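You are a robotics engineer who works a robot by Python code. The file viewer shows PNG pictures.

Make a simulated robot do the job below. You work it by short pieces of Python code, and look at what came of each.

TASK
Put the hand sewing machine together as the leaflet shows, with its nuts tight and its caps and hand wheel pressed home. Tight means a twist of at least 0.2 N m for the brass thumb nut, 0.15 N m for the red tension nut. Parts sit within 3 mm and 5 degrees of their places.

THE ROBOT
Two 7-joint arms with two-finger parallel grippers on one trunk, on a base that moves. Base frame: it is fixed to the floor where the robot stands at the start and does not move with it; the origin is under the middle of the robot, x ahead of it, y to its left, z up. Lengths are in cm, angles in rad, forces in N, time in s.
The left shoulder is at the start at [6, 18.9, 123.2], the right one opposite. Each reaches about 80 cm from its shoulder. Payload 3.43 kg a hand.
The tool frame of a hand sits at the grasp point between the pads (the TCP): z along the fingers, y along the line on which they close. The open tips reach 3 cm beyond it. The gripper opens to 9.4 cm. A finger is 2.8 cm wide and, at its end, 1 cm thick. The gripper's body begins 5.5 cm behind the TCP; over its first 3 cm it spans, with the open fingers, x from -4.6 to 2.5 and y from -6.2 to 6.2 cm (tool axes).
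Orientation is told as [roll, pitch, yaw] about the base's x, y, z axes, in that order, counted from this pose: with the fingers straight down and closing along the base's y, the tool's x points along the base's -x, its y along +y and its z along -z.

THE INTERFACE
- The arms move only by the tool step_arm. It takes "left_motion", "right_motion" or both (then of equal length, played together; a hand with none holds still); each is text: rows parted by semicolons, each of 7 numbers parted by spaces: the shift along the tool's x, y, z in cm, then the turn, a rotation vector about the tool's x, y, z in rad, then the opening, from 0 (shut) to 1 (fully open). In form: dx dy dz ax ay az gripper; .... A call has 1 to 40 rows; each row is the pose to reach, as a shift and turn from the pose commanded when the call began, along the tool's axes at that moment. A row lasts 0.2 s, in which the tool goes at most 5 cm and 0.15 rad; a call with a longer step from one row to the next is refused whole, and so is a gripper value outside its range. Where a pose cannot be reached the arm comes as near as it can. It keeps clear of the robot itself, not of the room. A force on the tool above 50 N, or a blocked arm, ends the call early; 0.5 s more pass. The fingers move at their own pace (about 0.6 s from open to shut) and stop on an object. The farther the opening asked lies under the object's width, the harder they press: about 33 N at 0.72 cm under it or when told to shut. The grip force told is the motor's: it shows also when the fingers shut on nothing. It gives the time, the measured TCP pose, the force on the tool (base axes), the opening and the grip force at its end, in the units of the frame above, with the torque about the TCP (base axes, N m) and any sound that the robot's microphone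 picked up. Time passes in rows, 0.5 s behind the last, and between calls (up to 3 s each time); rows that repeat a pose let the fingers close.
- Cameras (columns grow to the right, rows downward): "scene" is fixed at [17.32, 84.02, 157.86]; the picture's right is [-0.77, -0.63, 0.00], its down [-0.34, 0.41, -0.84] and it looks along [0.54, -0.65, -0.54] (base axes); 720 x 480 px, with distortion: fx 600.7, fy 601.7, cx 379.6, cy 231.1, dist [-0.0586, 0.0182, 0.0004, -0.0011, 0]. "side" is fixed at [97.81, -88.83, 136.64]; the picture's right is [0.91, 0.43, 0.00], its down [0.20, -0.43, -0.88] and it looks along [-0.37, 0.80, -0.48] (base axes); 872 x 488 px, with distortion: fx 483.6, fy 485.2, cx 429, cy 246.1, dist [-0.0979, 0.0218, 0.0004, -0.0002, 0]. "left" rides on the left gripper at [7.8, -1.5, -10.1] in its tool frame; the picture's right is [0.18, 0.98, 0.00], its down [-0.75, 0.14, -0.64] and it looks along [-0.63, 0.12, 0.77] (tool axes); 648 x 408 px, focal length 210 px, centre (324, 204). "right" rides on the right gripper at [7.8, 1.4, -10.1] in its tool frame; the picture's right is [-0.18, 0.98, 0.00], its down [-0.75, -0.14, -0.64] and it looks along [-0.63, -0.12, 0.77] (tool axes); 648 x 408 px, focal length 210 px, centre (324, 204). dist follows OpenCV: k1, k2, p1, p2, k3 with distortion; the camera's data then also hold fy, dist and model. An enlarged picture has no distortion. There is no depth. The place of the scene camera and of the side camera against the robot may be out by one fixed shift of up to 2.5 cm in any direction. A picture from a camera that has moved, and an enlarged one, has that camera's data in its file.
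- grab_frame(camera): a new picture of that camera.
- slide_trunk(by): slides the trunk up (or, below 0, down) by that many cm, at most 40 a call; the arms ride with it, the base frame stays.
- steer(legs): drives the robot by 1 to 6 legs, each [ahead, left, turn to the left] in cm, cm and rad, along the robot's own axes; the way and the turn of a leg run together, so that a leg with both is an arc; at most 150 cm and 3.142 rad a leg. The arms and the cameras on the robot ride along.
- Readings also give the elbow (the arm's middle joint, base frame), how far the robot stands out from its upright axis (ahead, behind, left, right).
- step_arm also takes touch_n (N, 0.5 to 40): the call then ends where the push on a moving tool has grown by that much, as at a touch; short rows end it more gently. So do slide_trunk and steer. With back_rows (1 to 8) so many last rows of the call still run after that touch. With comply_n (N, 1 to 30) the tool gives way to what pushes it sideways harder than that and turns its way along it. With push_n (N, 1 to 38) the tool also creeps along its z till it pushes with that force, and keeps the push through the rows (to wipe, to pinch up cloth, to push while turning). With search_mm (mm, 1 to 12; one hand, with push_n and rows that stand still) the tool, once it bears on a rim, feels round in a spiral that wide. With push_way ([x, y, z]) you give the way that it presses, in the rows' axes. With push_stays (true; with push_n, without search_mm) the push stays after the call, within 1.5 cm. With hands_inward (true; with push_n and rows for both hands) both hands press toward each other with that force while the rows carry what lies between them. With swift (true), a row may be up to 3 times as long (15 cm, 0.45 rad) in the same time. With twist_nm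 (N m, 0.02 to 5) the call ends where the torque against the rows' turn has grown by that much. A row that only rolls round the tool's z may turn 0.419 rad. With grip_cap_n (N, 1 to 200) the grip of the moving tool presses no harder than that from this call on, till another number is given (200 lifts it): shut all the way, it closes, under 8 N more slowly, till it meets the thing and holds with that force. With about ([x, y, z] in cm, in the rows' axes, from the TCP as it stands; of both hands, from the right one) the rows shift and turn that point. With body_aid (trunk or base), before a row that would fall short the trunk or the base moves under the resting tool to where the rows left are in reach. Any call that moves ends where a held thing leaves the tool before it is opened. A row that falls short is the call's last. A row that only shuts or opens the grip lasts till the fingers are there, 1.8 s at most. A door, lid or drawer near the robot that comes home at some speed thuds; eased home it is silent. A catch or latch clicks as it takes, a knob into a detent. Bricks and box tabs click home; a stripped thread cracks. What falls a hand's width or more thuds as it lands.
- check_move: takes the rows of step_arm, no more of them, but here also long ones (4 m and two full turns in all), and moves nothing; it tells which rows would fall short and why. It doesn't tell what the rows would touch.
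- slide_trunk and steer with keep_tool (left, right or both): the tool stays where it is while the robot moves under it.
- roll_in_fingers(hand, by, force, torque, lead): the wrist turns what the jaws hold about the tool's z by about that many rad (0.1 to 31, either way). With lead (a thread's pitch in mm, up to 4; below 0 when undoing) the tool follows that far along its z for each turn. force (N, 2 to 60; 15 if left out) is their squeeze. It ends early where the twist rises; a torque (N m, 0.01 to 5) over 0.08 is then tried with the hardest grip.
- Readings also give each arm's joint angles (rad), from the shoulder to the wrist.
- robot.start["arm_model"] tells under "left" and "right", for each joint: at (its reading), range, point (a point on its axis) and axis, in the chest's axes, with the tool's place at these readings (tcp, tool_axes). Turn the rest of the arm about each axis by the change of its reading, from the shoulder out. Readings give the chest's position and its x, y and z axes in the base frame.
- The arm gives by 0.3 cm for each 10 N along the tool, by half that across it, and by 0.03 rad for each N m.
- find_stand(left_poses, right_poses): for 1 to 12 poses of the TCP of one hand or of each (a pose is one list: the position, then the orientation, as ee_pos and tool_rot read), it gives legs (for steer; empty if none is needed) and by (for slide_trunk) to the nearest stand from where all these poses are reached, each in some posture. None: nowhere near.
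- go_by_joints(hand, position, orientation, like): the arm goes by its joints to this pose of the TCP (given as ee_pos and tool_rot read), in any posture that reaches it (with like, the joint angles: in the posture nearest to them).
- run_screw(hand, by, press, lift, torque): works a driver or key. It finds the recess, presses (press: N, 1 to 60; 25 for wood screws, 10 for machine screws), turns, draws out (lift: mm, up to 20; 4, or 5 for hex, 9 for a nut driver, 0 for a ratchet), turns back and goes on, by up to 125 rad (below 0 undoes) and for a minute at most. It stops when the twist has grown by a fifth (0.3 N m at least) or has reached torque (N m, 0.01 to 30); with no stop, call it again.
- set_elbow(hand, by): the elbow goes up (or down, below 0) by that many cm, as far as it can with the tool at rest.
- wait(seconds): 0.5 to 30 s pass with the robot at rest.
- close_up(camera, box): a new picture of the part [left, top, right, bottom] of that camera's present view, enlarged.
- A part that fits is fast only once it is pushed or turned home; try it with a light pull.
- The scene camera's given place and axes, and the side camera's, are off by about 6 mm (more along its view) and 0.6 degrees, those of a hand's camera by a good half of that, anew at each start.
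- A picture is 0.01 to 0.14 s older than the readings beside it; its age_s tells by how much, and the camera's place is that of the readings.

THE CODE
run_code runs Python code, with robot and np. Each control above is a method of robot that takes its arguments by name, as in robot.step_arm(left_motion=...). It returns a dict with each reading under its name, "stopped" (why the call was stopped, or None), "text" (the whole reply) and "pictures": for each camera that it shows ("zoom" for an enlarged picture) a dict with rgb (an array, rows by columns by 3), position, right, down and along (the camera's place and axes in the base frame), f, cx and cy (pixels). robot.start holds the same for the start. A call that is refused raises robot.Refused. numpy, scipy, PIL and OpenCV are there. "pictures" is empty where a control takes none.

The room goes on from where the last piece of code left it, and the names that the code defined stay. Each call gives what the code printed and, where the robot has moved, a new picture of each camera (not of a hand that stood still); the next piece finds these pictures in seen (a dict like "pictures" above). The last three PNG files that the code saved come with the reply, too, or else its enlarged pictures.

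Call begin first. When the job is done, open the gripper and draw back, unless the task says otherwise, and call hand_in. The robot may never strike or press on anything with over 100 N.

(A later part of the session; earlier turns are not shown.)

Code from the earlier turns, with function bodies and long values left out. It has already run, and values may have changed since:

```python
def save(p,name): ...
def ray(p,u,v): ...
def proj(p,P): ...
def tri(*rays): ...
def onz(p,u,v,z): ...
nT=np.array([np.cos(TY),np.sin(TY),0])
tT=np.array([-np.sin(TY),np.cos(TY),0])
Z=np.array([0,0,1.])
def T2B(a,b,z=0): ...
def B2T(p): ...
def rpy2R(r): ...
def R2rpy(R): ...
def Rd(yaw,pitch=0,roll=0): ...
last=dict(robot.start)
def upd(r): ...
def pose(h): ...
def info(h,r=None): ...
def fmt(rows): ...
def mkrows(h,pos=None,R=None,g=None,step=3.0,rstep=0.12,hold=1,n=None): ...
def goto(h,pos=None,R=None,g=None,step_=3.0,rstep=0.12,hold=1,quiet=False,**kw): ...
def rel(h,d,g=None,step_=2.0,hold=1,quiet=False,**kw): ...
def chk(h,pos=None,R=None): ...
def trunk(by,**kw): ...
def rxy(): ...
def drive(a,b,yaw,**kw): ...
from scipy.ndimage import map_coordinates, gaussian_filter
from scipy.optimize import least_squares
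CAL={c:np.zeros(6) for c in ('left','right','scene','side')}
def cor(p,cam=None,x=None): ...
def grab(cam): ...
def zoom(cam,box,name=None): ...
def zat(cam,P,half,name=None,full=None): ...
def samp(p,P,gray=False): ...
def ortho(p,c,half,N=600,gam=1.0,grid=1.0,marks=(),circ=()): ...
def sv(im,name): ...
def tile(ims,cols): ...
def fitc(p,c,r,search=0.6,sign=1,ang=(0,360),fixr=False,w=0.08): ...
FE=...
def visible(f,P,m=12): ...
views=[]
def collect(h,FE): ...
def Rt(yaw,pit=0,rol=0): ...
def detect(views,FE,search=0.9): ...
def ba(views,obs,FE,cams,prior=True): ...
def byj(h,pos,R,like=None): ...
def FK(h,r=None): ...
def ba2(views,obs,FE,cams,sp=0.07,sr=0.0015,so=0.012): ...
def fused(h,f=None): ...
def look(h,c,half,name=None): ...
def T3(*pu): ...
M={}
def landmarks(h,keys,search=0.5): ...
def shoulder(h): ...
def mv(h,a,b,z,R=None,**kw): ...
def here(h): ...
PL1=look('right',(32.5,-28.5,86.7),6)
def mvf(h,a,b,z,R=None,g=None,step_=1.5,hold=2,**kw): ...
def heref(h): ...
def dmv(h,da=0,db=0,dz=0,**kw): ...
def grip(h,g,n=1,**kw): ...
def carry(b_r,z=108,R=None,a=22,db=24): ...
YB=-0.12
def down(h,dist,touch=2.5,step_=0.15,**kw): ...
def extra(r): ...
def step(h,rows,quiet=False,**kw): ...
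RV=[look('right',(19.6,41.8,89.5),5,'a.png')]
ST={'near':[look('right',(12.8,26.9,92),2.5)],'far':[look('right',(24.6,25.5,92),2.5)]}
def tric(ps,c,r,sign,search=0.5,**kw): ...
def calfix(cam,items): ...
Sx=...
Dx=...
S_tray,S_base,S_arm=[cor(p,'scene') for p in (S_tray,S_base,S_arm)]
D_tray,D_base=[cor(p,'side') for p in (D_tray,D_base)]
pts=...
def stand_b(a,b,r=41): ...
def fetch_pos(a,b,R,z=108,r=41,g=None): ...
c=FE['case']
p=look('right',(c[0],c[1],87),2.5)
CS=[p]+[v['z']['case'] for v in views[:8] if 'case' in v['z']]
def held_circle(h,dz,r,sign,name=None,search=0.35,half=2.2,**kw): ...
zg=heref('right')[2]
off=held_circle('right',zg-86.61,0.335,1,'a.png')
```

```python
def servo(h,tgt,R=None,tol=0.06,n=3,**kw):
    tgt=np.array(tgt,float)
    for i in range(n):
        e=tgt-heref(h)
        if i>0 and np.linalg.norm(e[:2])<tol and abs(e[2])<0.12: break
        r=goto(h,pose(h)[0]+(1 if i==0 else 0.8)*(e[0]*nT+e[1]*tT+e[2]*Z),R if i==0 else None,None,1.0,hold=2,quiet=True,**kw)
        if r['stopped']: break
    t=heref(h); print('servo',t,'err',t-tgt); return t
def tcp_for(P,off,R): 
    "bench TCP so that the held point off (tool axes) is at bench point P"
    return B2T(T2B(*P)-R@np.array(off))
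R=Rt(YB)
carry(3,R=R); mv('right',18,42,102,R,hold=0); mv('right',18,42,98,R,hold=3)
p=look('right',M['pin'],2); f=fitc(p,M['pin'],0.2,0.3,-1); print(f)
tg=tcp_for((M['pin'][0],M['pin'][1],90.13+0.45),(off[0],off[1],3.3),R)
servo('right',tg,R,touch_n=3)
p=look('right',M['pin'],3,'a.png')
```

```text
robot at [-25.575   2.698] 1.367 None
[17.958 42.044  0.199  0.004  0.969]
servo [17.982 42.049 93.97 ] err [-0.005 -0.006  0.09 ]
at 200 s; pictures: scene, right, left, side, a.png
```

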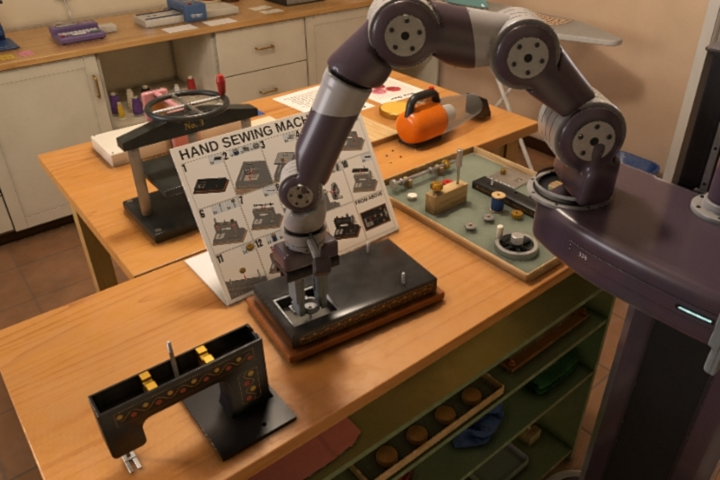

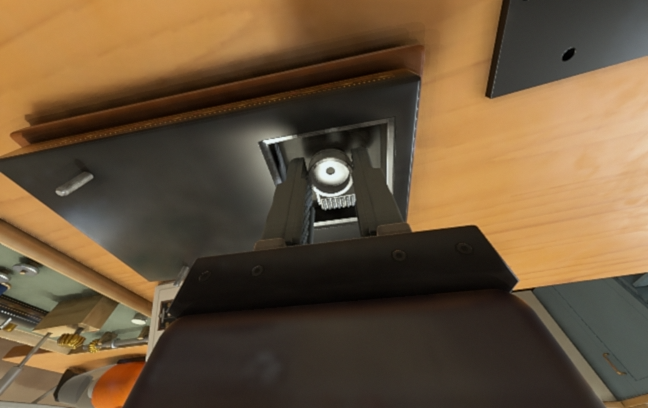

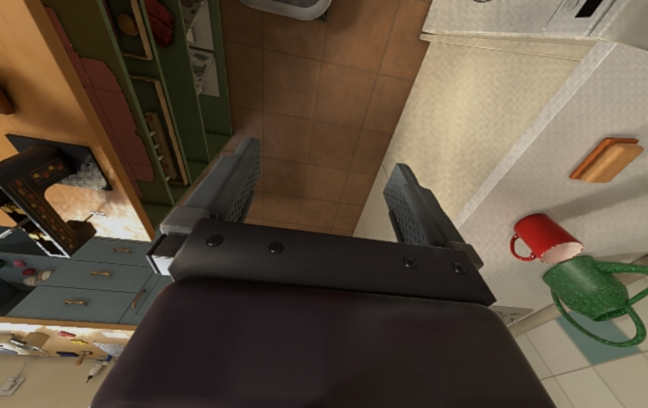

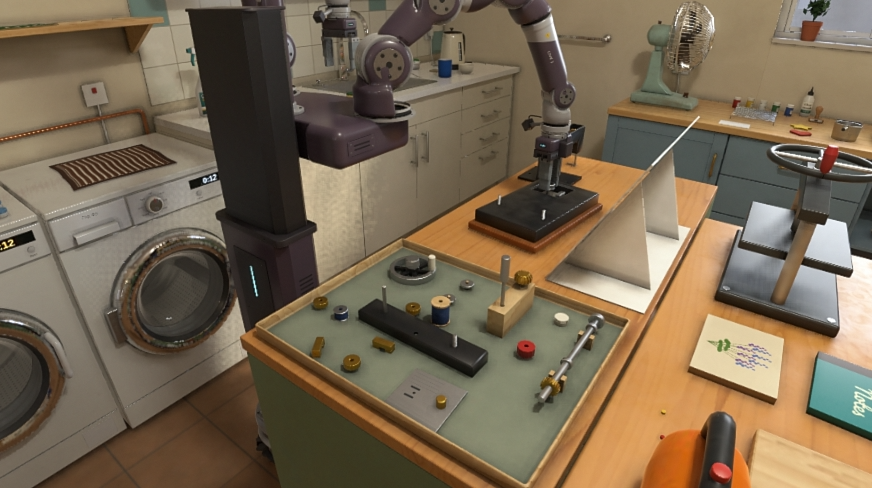

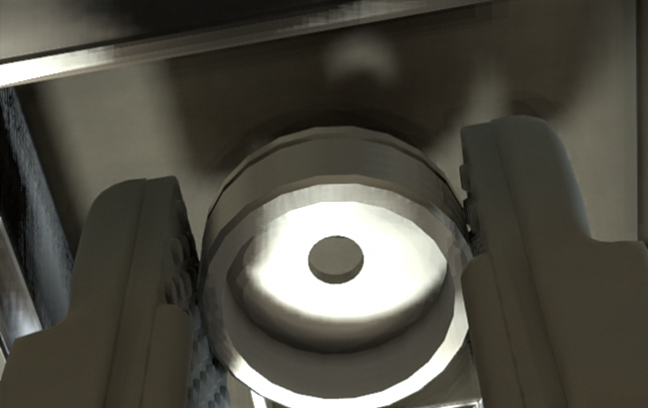

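```python
down('right',2.6,3.0,0.1)
p=look('right',M['pin'],3,'a.png')
```

```text
stop: stopped in row 8 (right hand): the force on the tool changed by as much as was asked; the 
at [17.983 42.044 93.455] F [0.1, 0.8, -0.4] touched
at 202 s; pictures: scene, right, side, a.png
```

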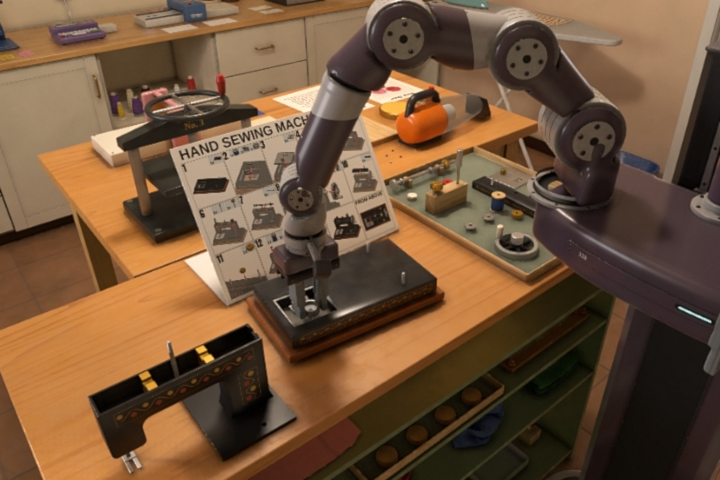

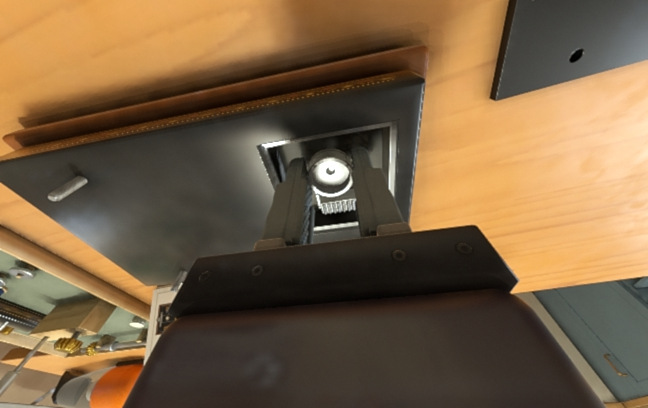

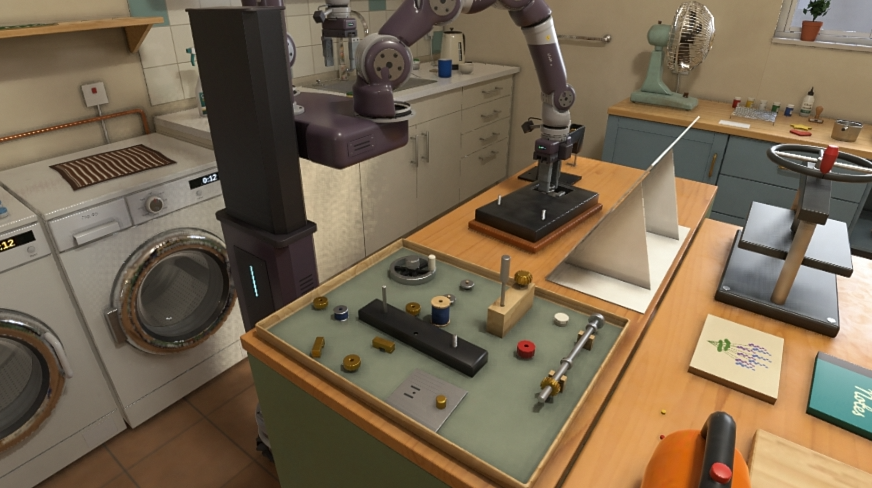

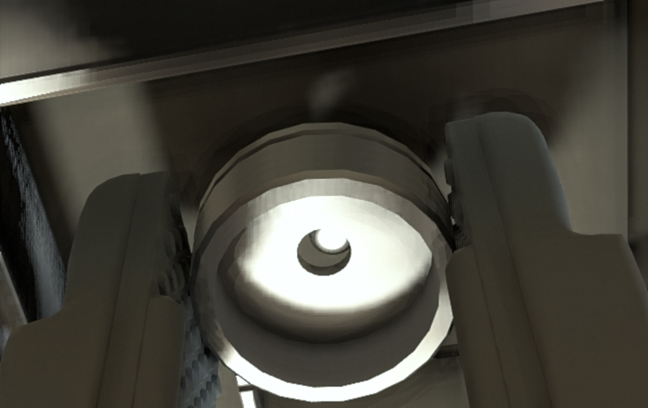

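```python
p=look('right',M['pin'],1.2); t=B2T(p['pose'][0]); hc=B2T(p['pose'][0]+p['pose'][1]@np.array([off[0],off[1],3.3])); print(hc)
sv(ortho(p,(hc[0],hc[1],hc[2]),0.8,480,1.5,0.2,marks=[hc],circ=[(hc[0],hc[1],0.335)]),'a.png')
```

```text
[18.009 42.094 90.155]
at 202 s; pictures: a.png
```

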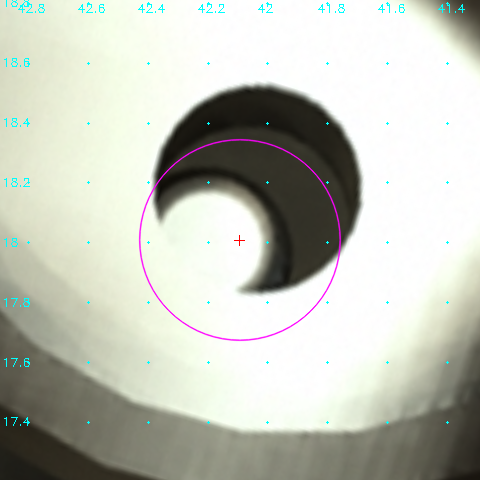

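```python
dmv('right',0,0,0.15,hold=0); dmv('right',-0.08,0.15,0,hold=1)
down('right',2.3,4.0,0.1)
p=look('right',M['pin'],3,'a.png')
```

```text
stop: stopped in row 21 (right hand): the force on the tool changed by as much as was asked; the
at [17.865 42.127 91.675] F [0.2, -0.6, 2.7] touched
at 208 s; pictures: scene, right, side, a.png
```

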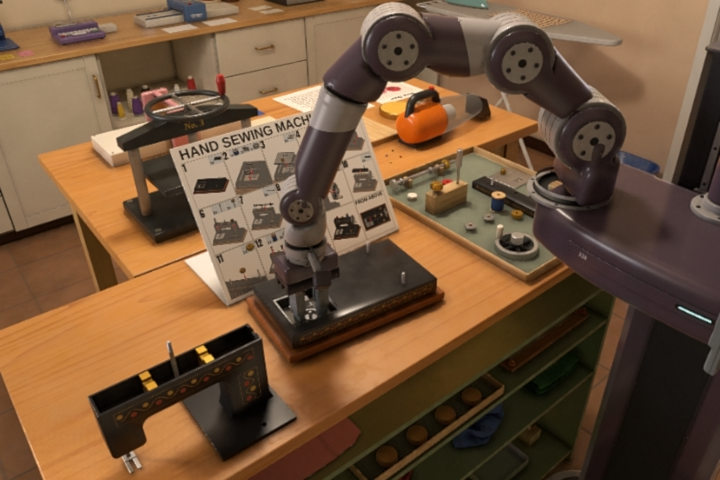

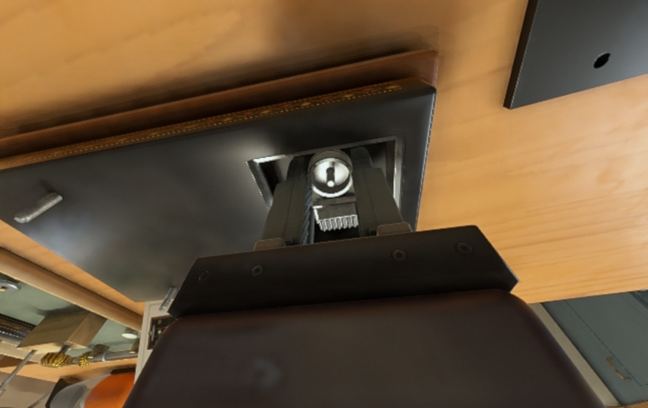

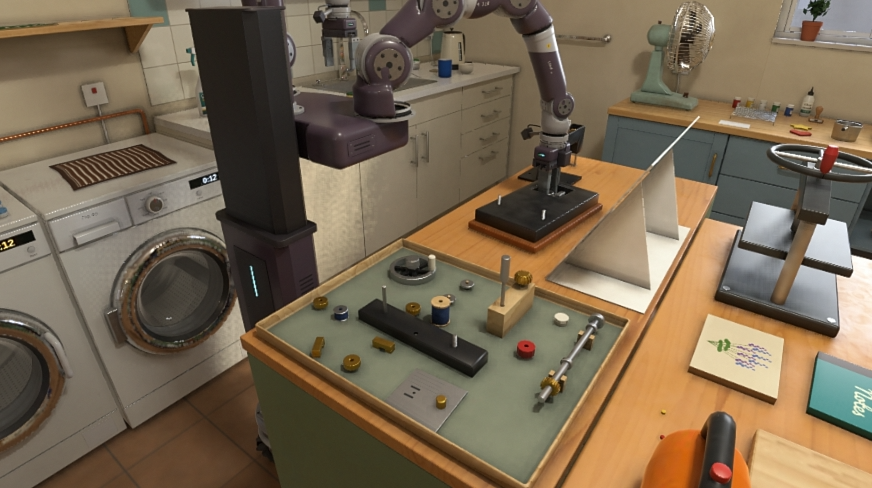

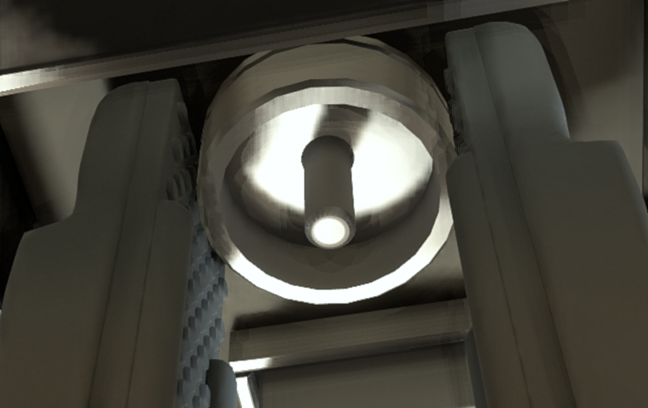

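```python
grip('right',0.43,1,quiet=True); dmv('right',dz=4,step_=1)
M['pin']=np.array([17.95,42.16,90.13])
c=FE['bobbin']
fetch_pos(c[0],c[1],Rt(0),g=0.4)
mv('right',c[0],c[1],96,Rt(0),hold=3); print(last['right_joint angles'])
p=look('right',(c[0]+1,c[1],87.5),4); print(fitc(p,c[:3],0.33,0.3,1)); sv(ortho(p,(c[0]+0.5,c[1]+0.5,88.1),3.5,500,0.7),'a.png')
```

```text
robot at [-25.857 -67.228] 1.368 None
[0.435, 0.679, 0.447, 1.541, 0.0, 0.475, 1.133]
[ 10.414 -23.912   0.329   0.      1.   ]
at 220 s; pictures: scene, right, left, side, a.png
```

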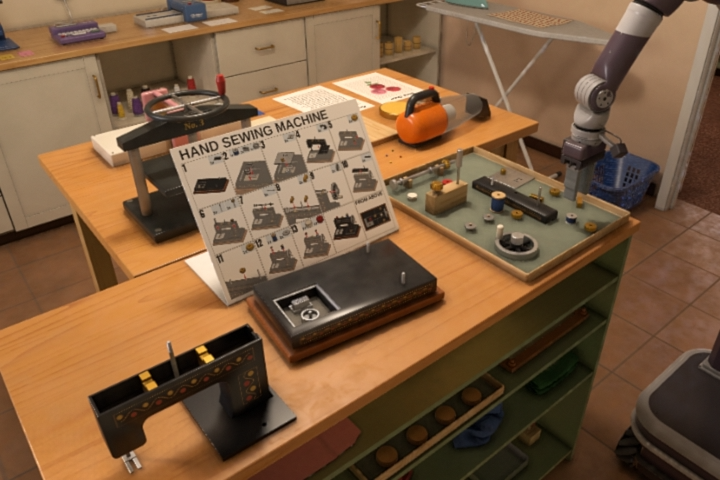

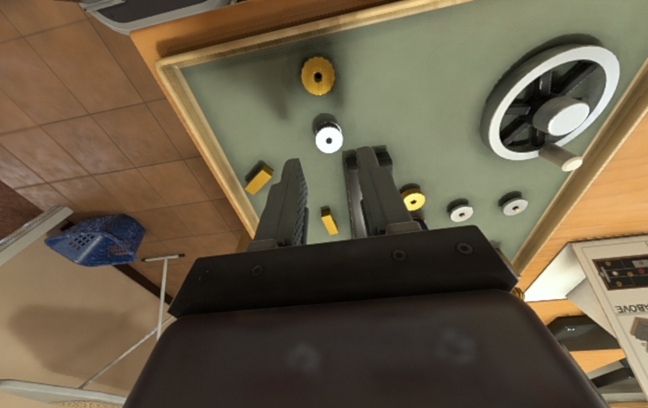

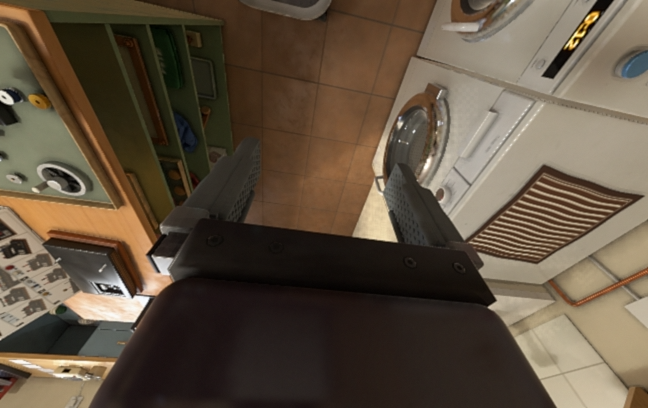

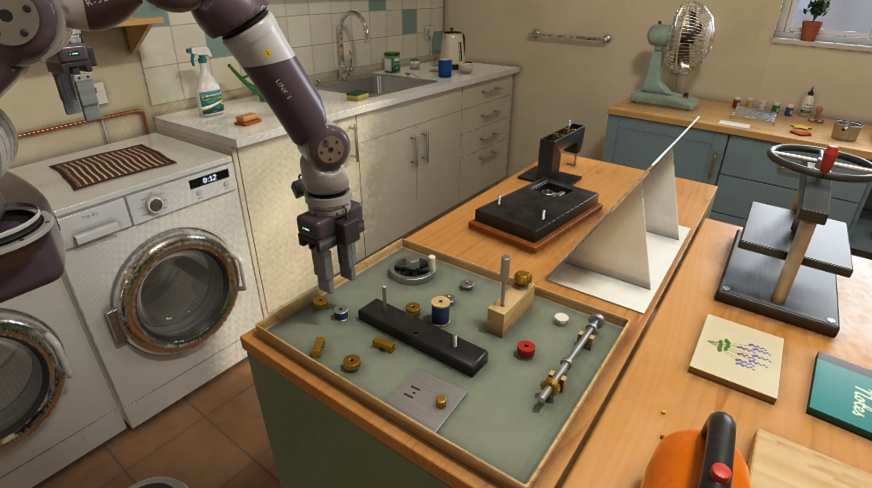

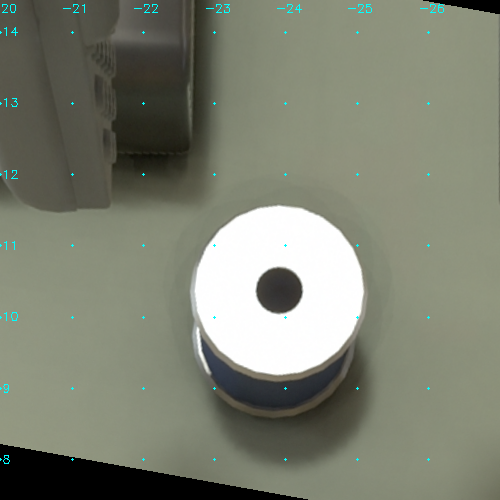

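```python
servo('right',(c[0]-0.02,c[1]-0.03,90.15),Rt(0),touch_n=4)
grip('right',0.15); zg=heref('right')[2]; print(zg)
dmv('right',dz=2,step_=1); dmv('right',dz=4,hold=3); info('right')
off=held_circle('right',zg-88.01,0.33,1,'a.png')
```

```text
servo [ 10.402 -24.056  90.033] err [-0.021 -0.03  -0.117]
right pos [56.31, -35.87, 90.07] rpy [-0.001, 0.0, -0.199] F [0.0, -0.8, 0.2] M [0.0, 0.0, 0.02] w 2.31 gf 30.8 stop: None
90.03481381646742
right pos [56.3, -35.98, 95.93] rpy [-0.001, 0.0, -0.199] F [-0.2, -0.7, -0.1] M [-0.01, 0.0, -0.02] w 2.31 gf 30.6 stop: None
held offset [0.123 0.068 2.025] r,rms,score [0.333 0.    1.   ]
at 227 s; pictures: scene, right, side, a.png
```

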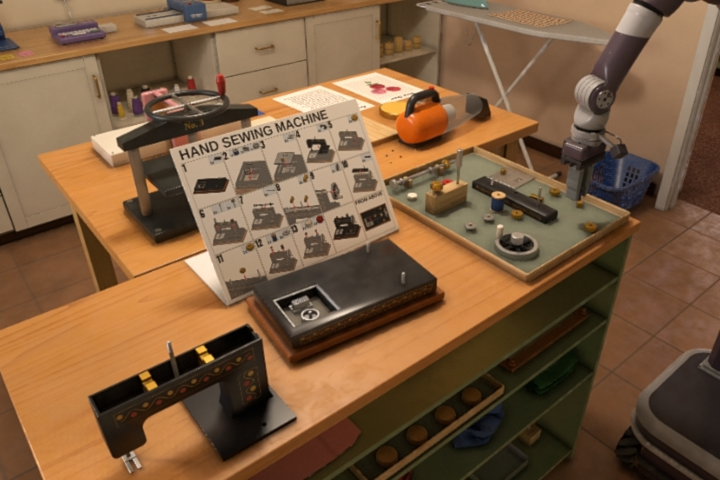

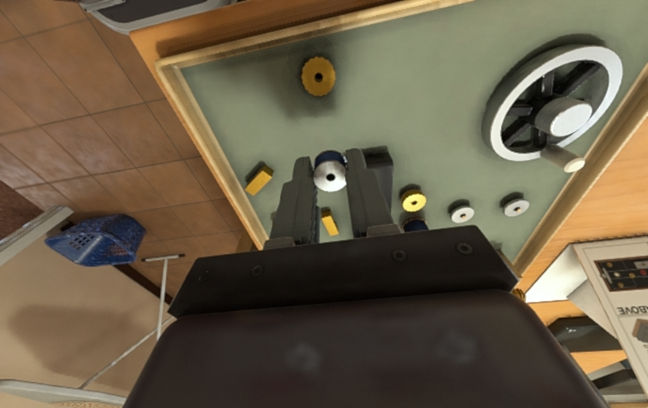

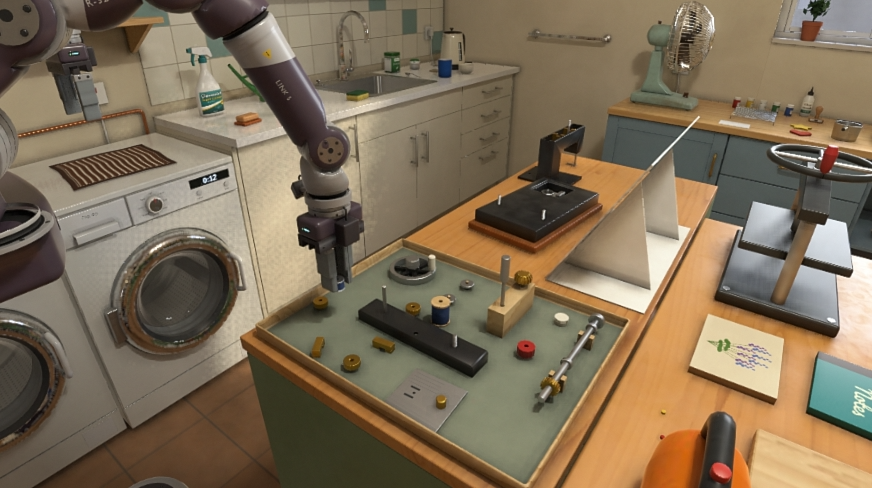

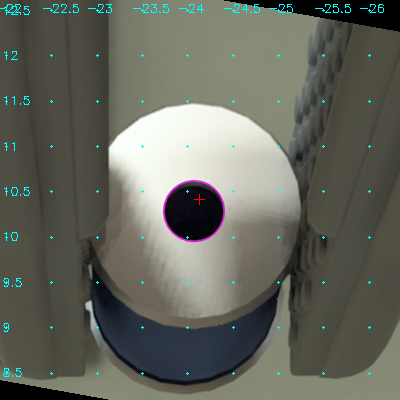

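```python
R=Rt(YB)
carry(3,R=R); mv('right',18,42,102,R,hold=0); mv('right',17.95,42.1,97.3,R,hold=3)
p=look('right',M['pin'],2); f=fitc(p,M['pin'],0.2,0.3,-1); print(f)
tg=tcp_for((M['pin'][0],M['pin'][1],90.13+0.5),(off[0],off[1],3.68),R)
servo('right',tg,R,touch_n=3)
p=look('right',(17.5,42.16,90),2.6); t=B2T(p['pose'][0]); hc=B2T(p['pose'][0]+p['pose'][1]@np.array([off[0],off[1],3.68])); print(hc)
f=fitc(p,(17.95,42.16,89.62),1.28,0.25,1,ang=(110,250),fixr=True); print('case rim',f)
sv(tile([ortho(p,(17.5,42.16,89.62),2,450,0.7,0.5,marks=[hc],circ=[f[:3]]),ortho(p,(17.5,42.16,hc[2]),2,450,0.7,0.5,marks=[hc],circ=[(hc[0],hc[1],1.2)])],2),'a.png')
```

```text
robot at [-25.622   2.78 ] 1.36 None
[18.032 42.157  0.192  0.008  0.985]
servo [18.176 42.112 94.231] err [ 0.112  0.034 -0.079]
[18.073 42.193 90.55 ]
case rim [17.894 42.274  1.28   0.004  0.773]
at 240 s; pictures: scene, right, left, side, a.png
```

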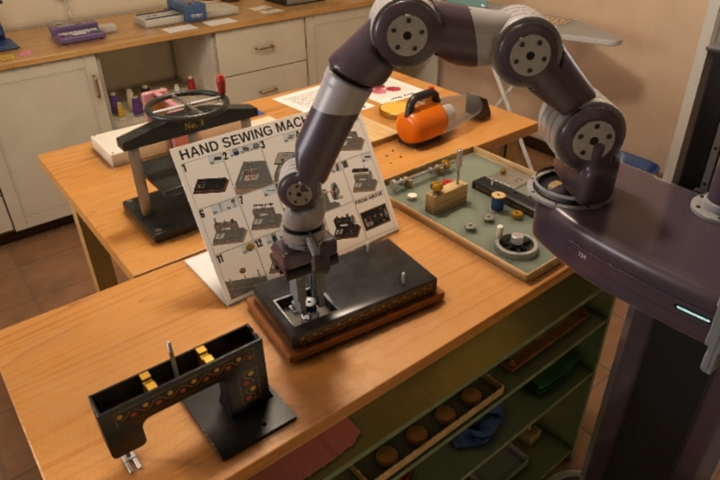

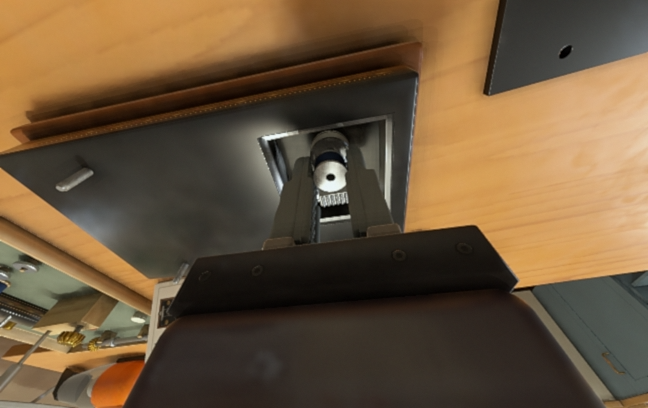

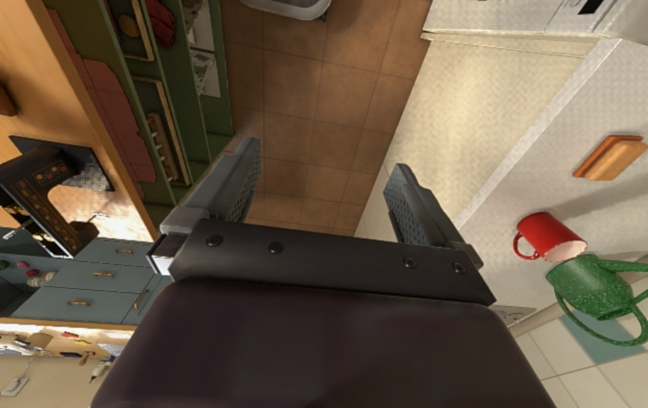

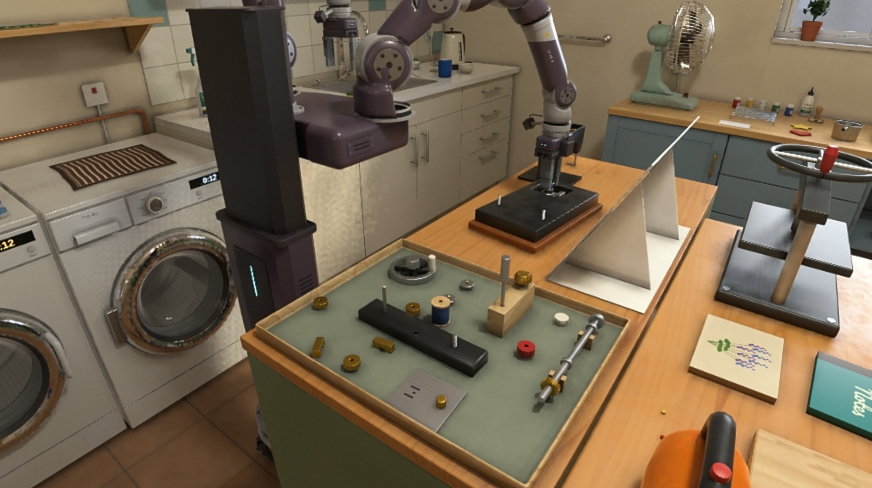

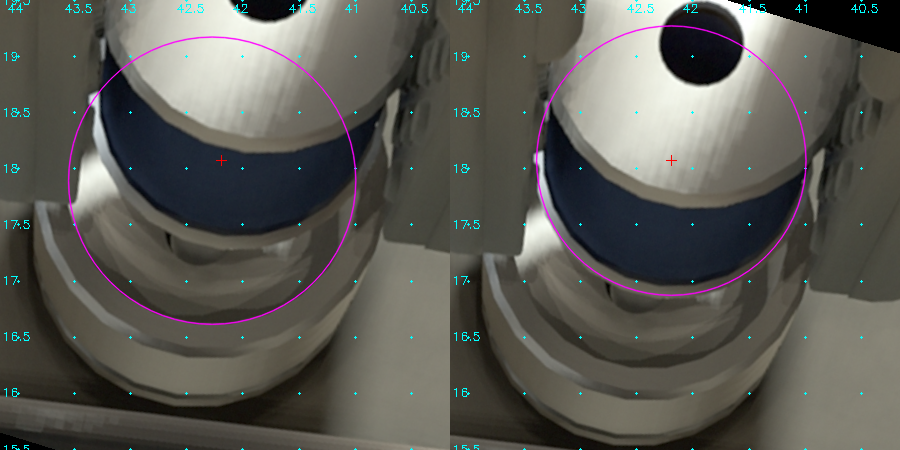

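```python
dmv('right',-0.13,0.06,0,hold=1)
down('right',2.3,3.0,0.1)
p=look('right',(17.5,42.16,90),2.6,'a.png')
```

```text
stop: stopped in row 18 (right hand): the force on the tool changed by as much as was asked; the
at [17.934 42.044 92.684] F [0.6, 0.3, 1.2] touched
at 245 s; pictures: scene, right, side, a.png
```

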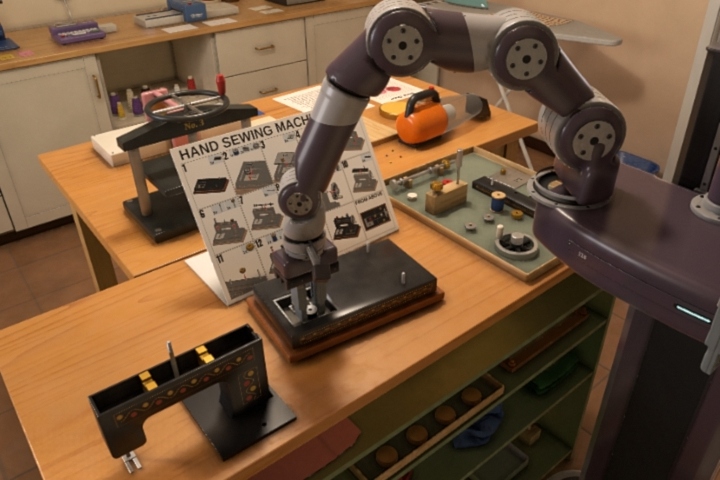

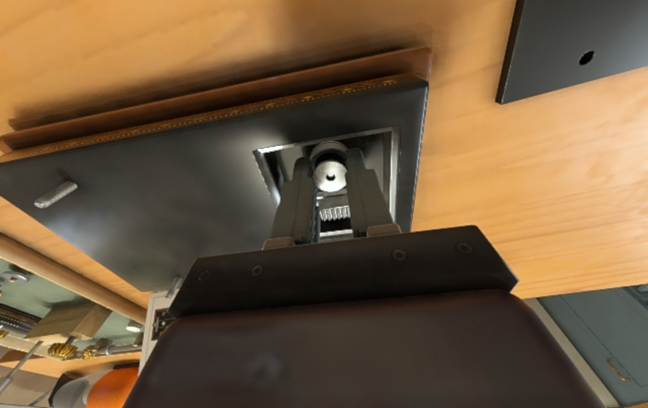

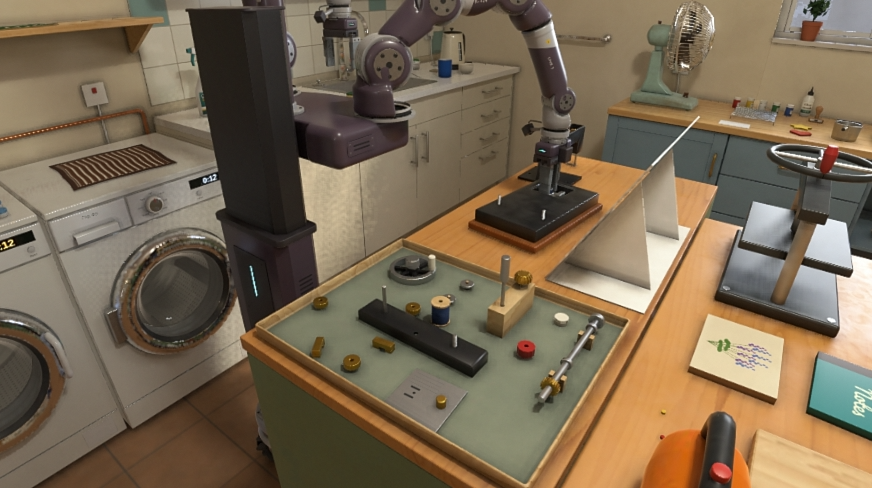

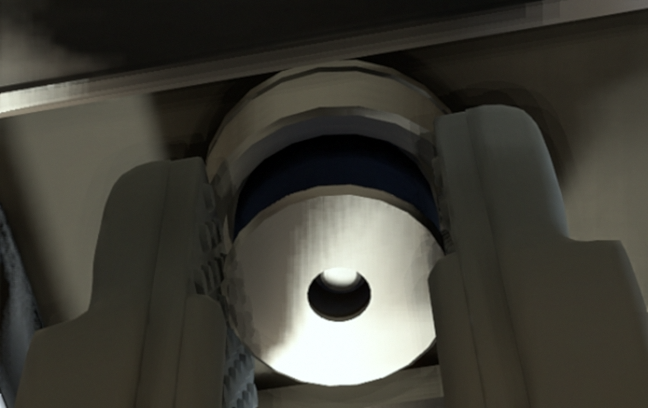

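```python
dmv('right',0,0,0.05,hold=0); grip('right',0.36,1,quiet=True); dmv('right',dz=4,step_=1)
mv('right',18,42,97,Rt(0),g=0.9,hold=3); RV=[look('right',(19.6,41.8,89.5),5,'a.png')]
mv('right',19.5,41,97,Rt(1.45),hold=3); RV.append(look('right',(19.6,41.8,89.5),5,'b.png'))
mv('right',26,41,100,Rt(0),hold=3); RV.append(look('right',(19.6,41.8,89.5),5))
tric(RV,(17.95,42.15,90.28),0.33,1,0.3)
sv(ortho(RV[2],(19.5,41.9,90.8),5,700,0.6,0.5),'c.png')
```

```text
[17.984 42.132 90.194] res [0.095 0.028 0.07 ] r [np.float64(0.33), np.float64(0.335), np.float64(0.332)] score [np.float64(1.0), np.float64(0.92), np.float64(0.98)]
at 255 s; pictures: scene, right, side, a.png, b.png, c.png
```

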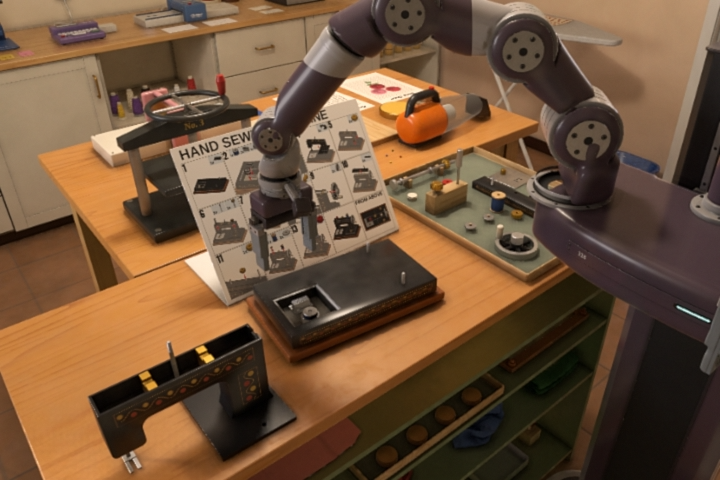

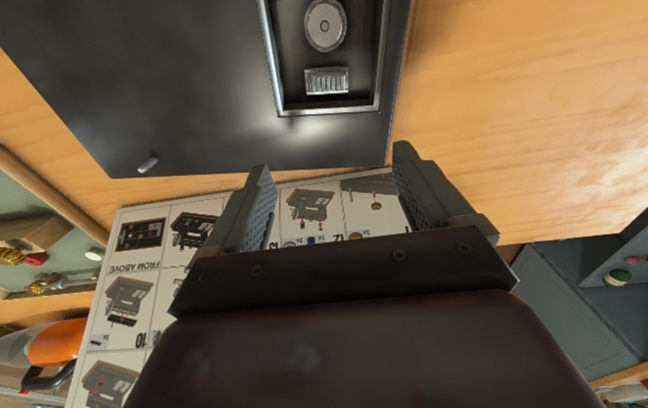

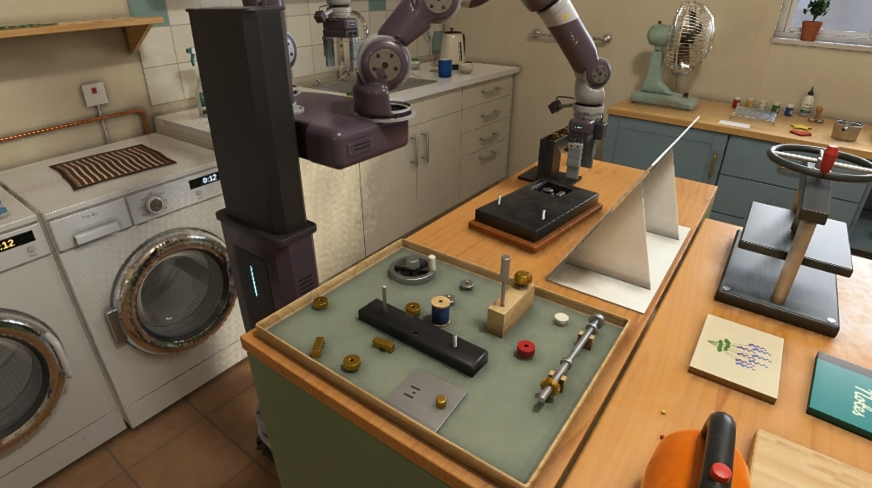

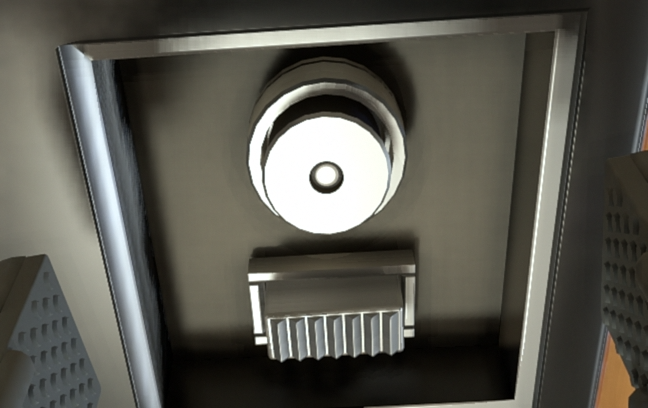

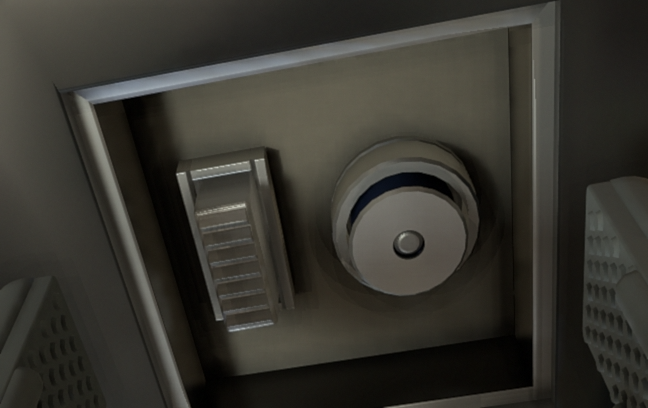

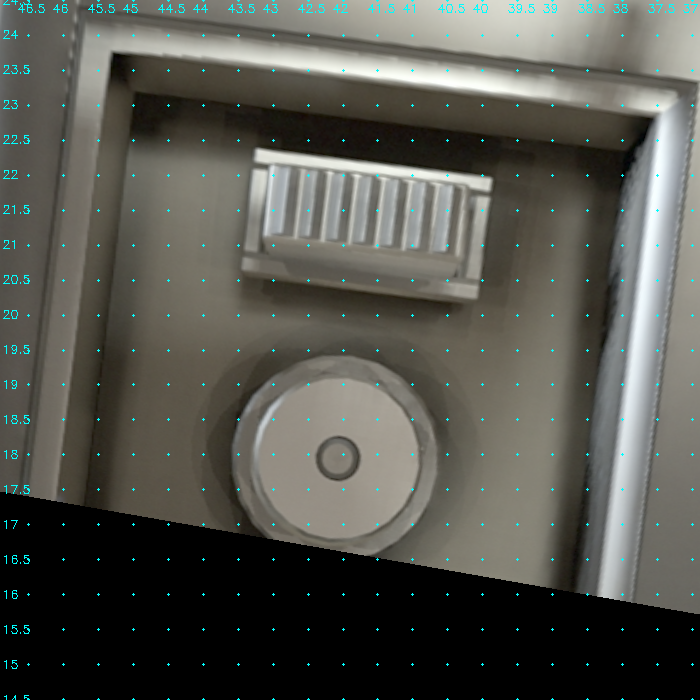

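```python
def axes(yaw): return np.cos(yaw)*nT+np.sin(yaw)*tT, -np.sin(yaw)*nT+np.cos(yaw)*tT
def edgepts(p,P0,P1,N,w,sign=0,n=40):
    s=np.linspace(0,1,n); B=P0+(P1-P0)*s[:,None]; rr=np.linspace(-w,w,61)
    I=samp(p,B[:,None,:]+N*rr[None,:,None],True); ok=~np.isnan(I).any(1); I=np.nan_to_num(I)
    D=gaussian_filter(np.log(I+25),(0.6,0.02/(rr[1]-rr[0])),order=(0,1),mode='nearest'); D=np.abs(D) if sign==0 else D*sign
    k=D.argmax(1); m=D.max(1); ok&=(k>1)&(k<59)&(m>0.3*np.median(m))
    return (B+N*rr[k][:,None])[ok]
def fitrect(p,c,yaw,L,W,w=0.2,sides='+u-u+v-v',sign=0,fix=False,span=0.85):
    "level rectangle: L along u (yaw from +a), W along v"
    c=np.array(c,float); x=np.array([c[0],c[1],yaw,L,W])
    for it in range(3):
        u,v=axes(x[2]); C=T2B(x[0],x[1],c[2]); E=[]
        for nm,N,T,d,l in (('+u',u,v,x[3],x[4]),('-u',-u,v,x[3],x[4]),('+v',v,u,x[4],x[3]),('-v',-v,u,x[4],x[3])):
            if nm in sides: E.append((nm,edgepts(p,C+N*d/2-T*l/2*span,C+N*d/2+T*l/2*span,N,w if it==0 else max(w/2,0.07),sign)))
        def res(y):
            u,v=axes(y[2]); C=T2B(y[0],y[1],c[2]); o=[]
            for nm,P in E: o+=list((P-C)@((u if nm[1]=='u' else v)*(1 if nm[0]=='+' else -1))-(y[3] if nm[1]=='u' else y[4])/2)
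            k=30 if fix else 0.02
            return np.r_[o,(y[3]-L)*k,(y[4]-W)*k,(y[:2]-c[:2])*0.002]
        s=least_squares(res,x,loss='cauchy',f_scale=0.02); x=s.x
    return np.r_[x,np.median(np.abs(s.fun[:-4]))]
def rectpts(x,z):
    u,v=axes(x[2]); C=T2B(x[0],x[1],z); return [B2T(C+u*x[3]/2*i+v*x[4]/2*j) for i,j in ((1,1),(1,-1),(-1,-1),(-1,1))]
for p in RV[:2]: print(fitrect(p,(19.43,41.93,90.5),YB,8.05,8.05,0.15,'-u+v-v' if p is RV[0] else '+u-u+v-v',sign=1))
print(fitrect(RV[2],(19.43,41.93,90.5),YB,8.05,8.05,0.15,'+u+v-v',sign=1))
c=M['knob']
carry(-42,R=Rt(0)); mv('right',30,-30,104,Rt(0),hold=0)
mv('right',37.5,-31.5,100,Rt(0),hold=3); print(last['right_joint angles'])
PL2=look('right',(33,-30.6,86.7),6)
f=fitrect(PL2,(33.1,-30.6,86.65),0.064,8.65,8.65,0.3); print(f)
sv(ortho(PL2,(33,-30.6,86.65),5.5,660,0.8,1,marks=rectpts(f,0)),'a.png')
```

```text
[19.441 42.05  -0.123  8.05   8.016  0.003]
[19.467 41.871 -0.123  8.029  8.01   0.005]
[19.447 41.891 -0.123  8.05   7.994  0.007]
robot at [-26.025 -42.116] 1.37 None
[1.461, 0.677, 0.407, 1.4, 0.007, 0.653, 0.103]
[ 33.165 -30.611   0.07    8.702   8.696   0.005]
at 265 s; pictures: scene, right, left, side, a.png
```

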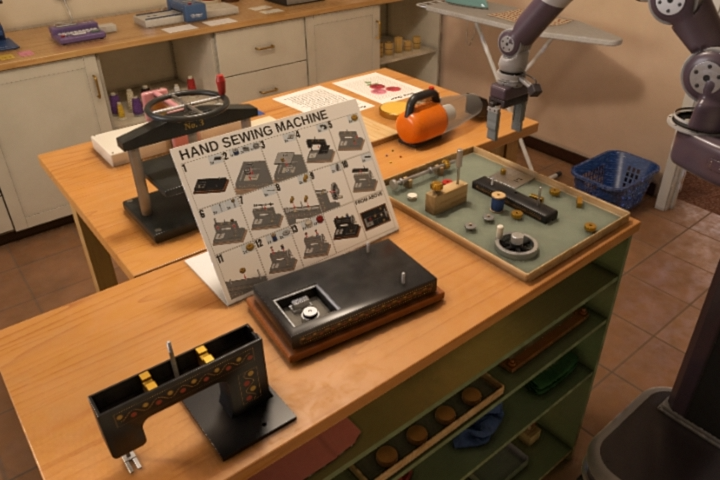

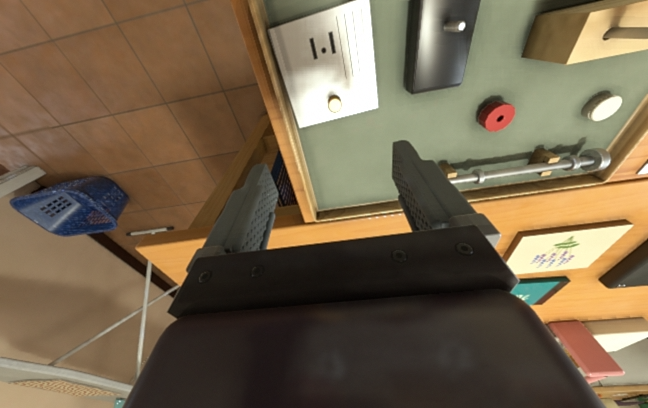

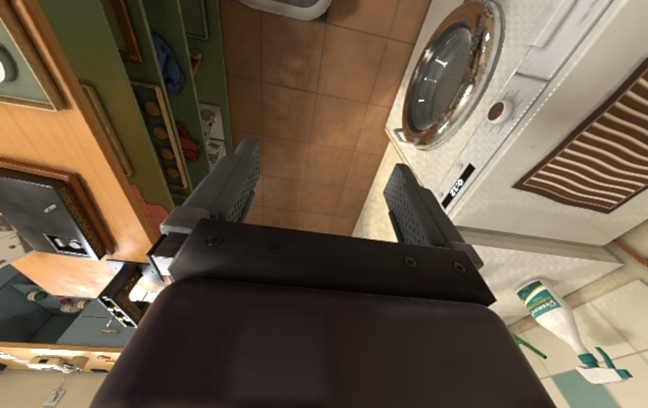

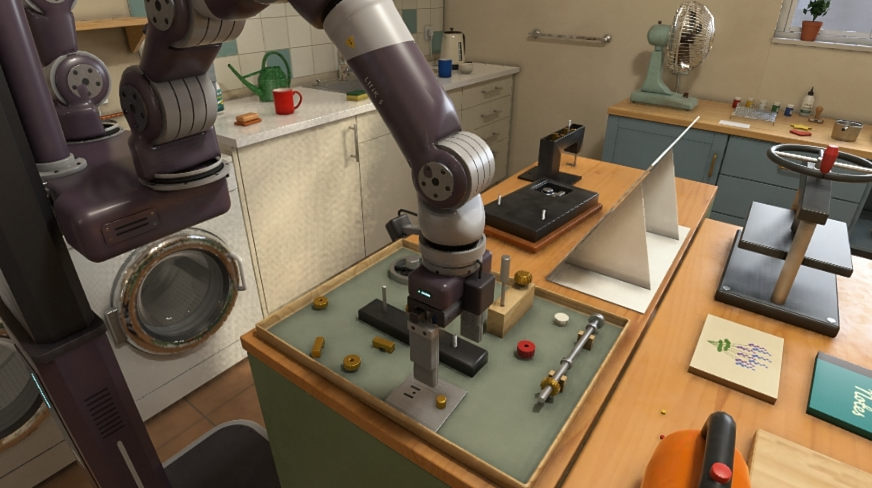

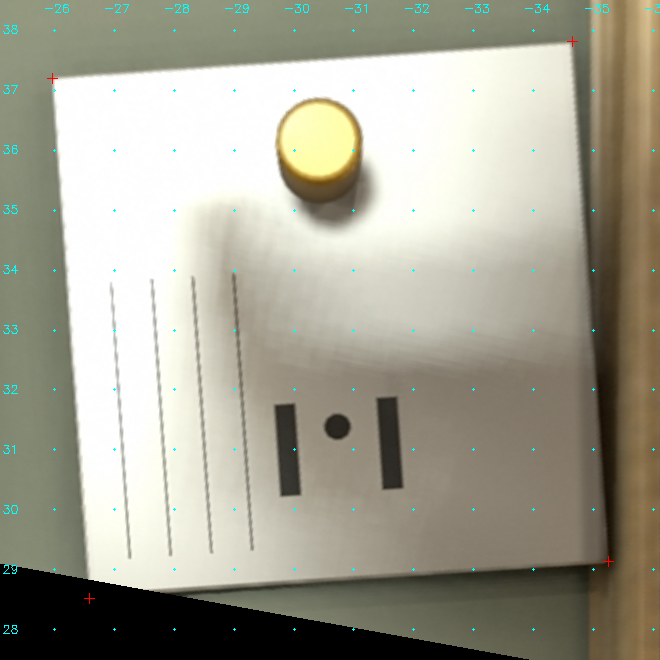

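```python
YP=0.07-np.pi/2
mv('right',35.8,-30.4,97,Rt(YP),hold=3,g=0.9); print(last['right_joint angles'])
PL3=look('right',(33,-30.6,86.7),6,'b.png')
for z in (86.65,86.85):
    print(z,fitrect(PL3,(33.16,-30.6,z),0.07,8.7,8.7,0.25),fitrect(PL2,(33.16,-30.6,z),0.07,8.7,8.7,0.25))
tric([PL2,PL3,PL1],(31.38,-30.72,86.65),0.2,1,0.3)
M['knob']=tric([PL2,PL3,PL1],(35.8,-30.4,88.0),0.6,0,0.3)
sv(ortho(PL3,(33,-30.6,86.65),5.5,660,0.8,1,marks=rectpts(f,0)),'a.png')
```

```text
[1.428, 0.684, 0.463, 1.435, -0.014, 0.56, 1.651]
86.65 [ 33.2   -30.521   0.072   8.642   8.707   0.008] [ 33.165 -30.611   0.07    8.701   8.697   0.004]
86.85 [ 33.229 -30.44    0.072   8.558   8.621   0.008] [ 33.134 -30.609   0.07    8.626   8.622   0.004]
[ 31.374 -30.725  86.594] res [0.015 0.033 0.034] r [np.float64(0.217), np.float64(0.214), np.float64(0.216)] score [np.float64(1.0), np.float64(0.99), np.float64(1.0)]
[ 35.816 -30.41   87.937] res [0.045 0.073 0.076] r [np.float64(0.619), np.float64(0.601), np.float64(0.645)] score [np.float64(0.94), np.float64(0.63), np.float64(0.49)]
at 268 s; pictures: scene, right, side, b.png, a.png
```

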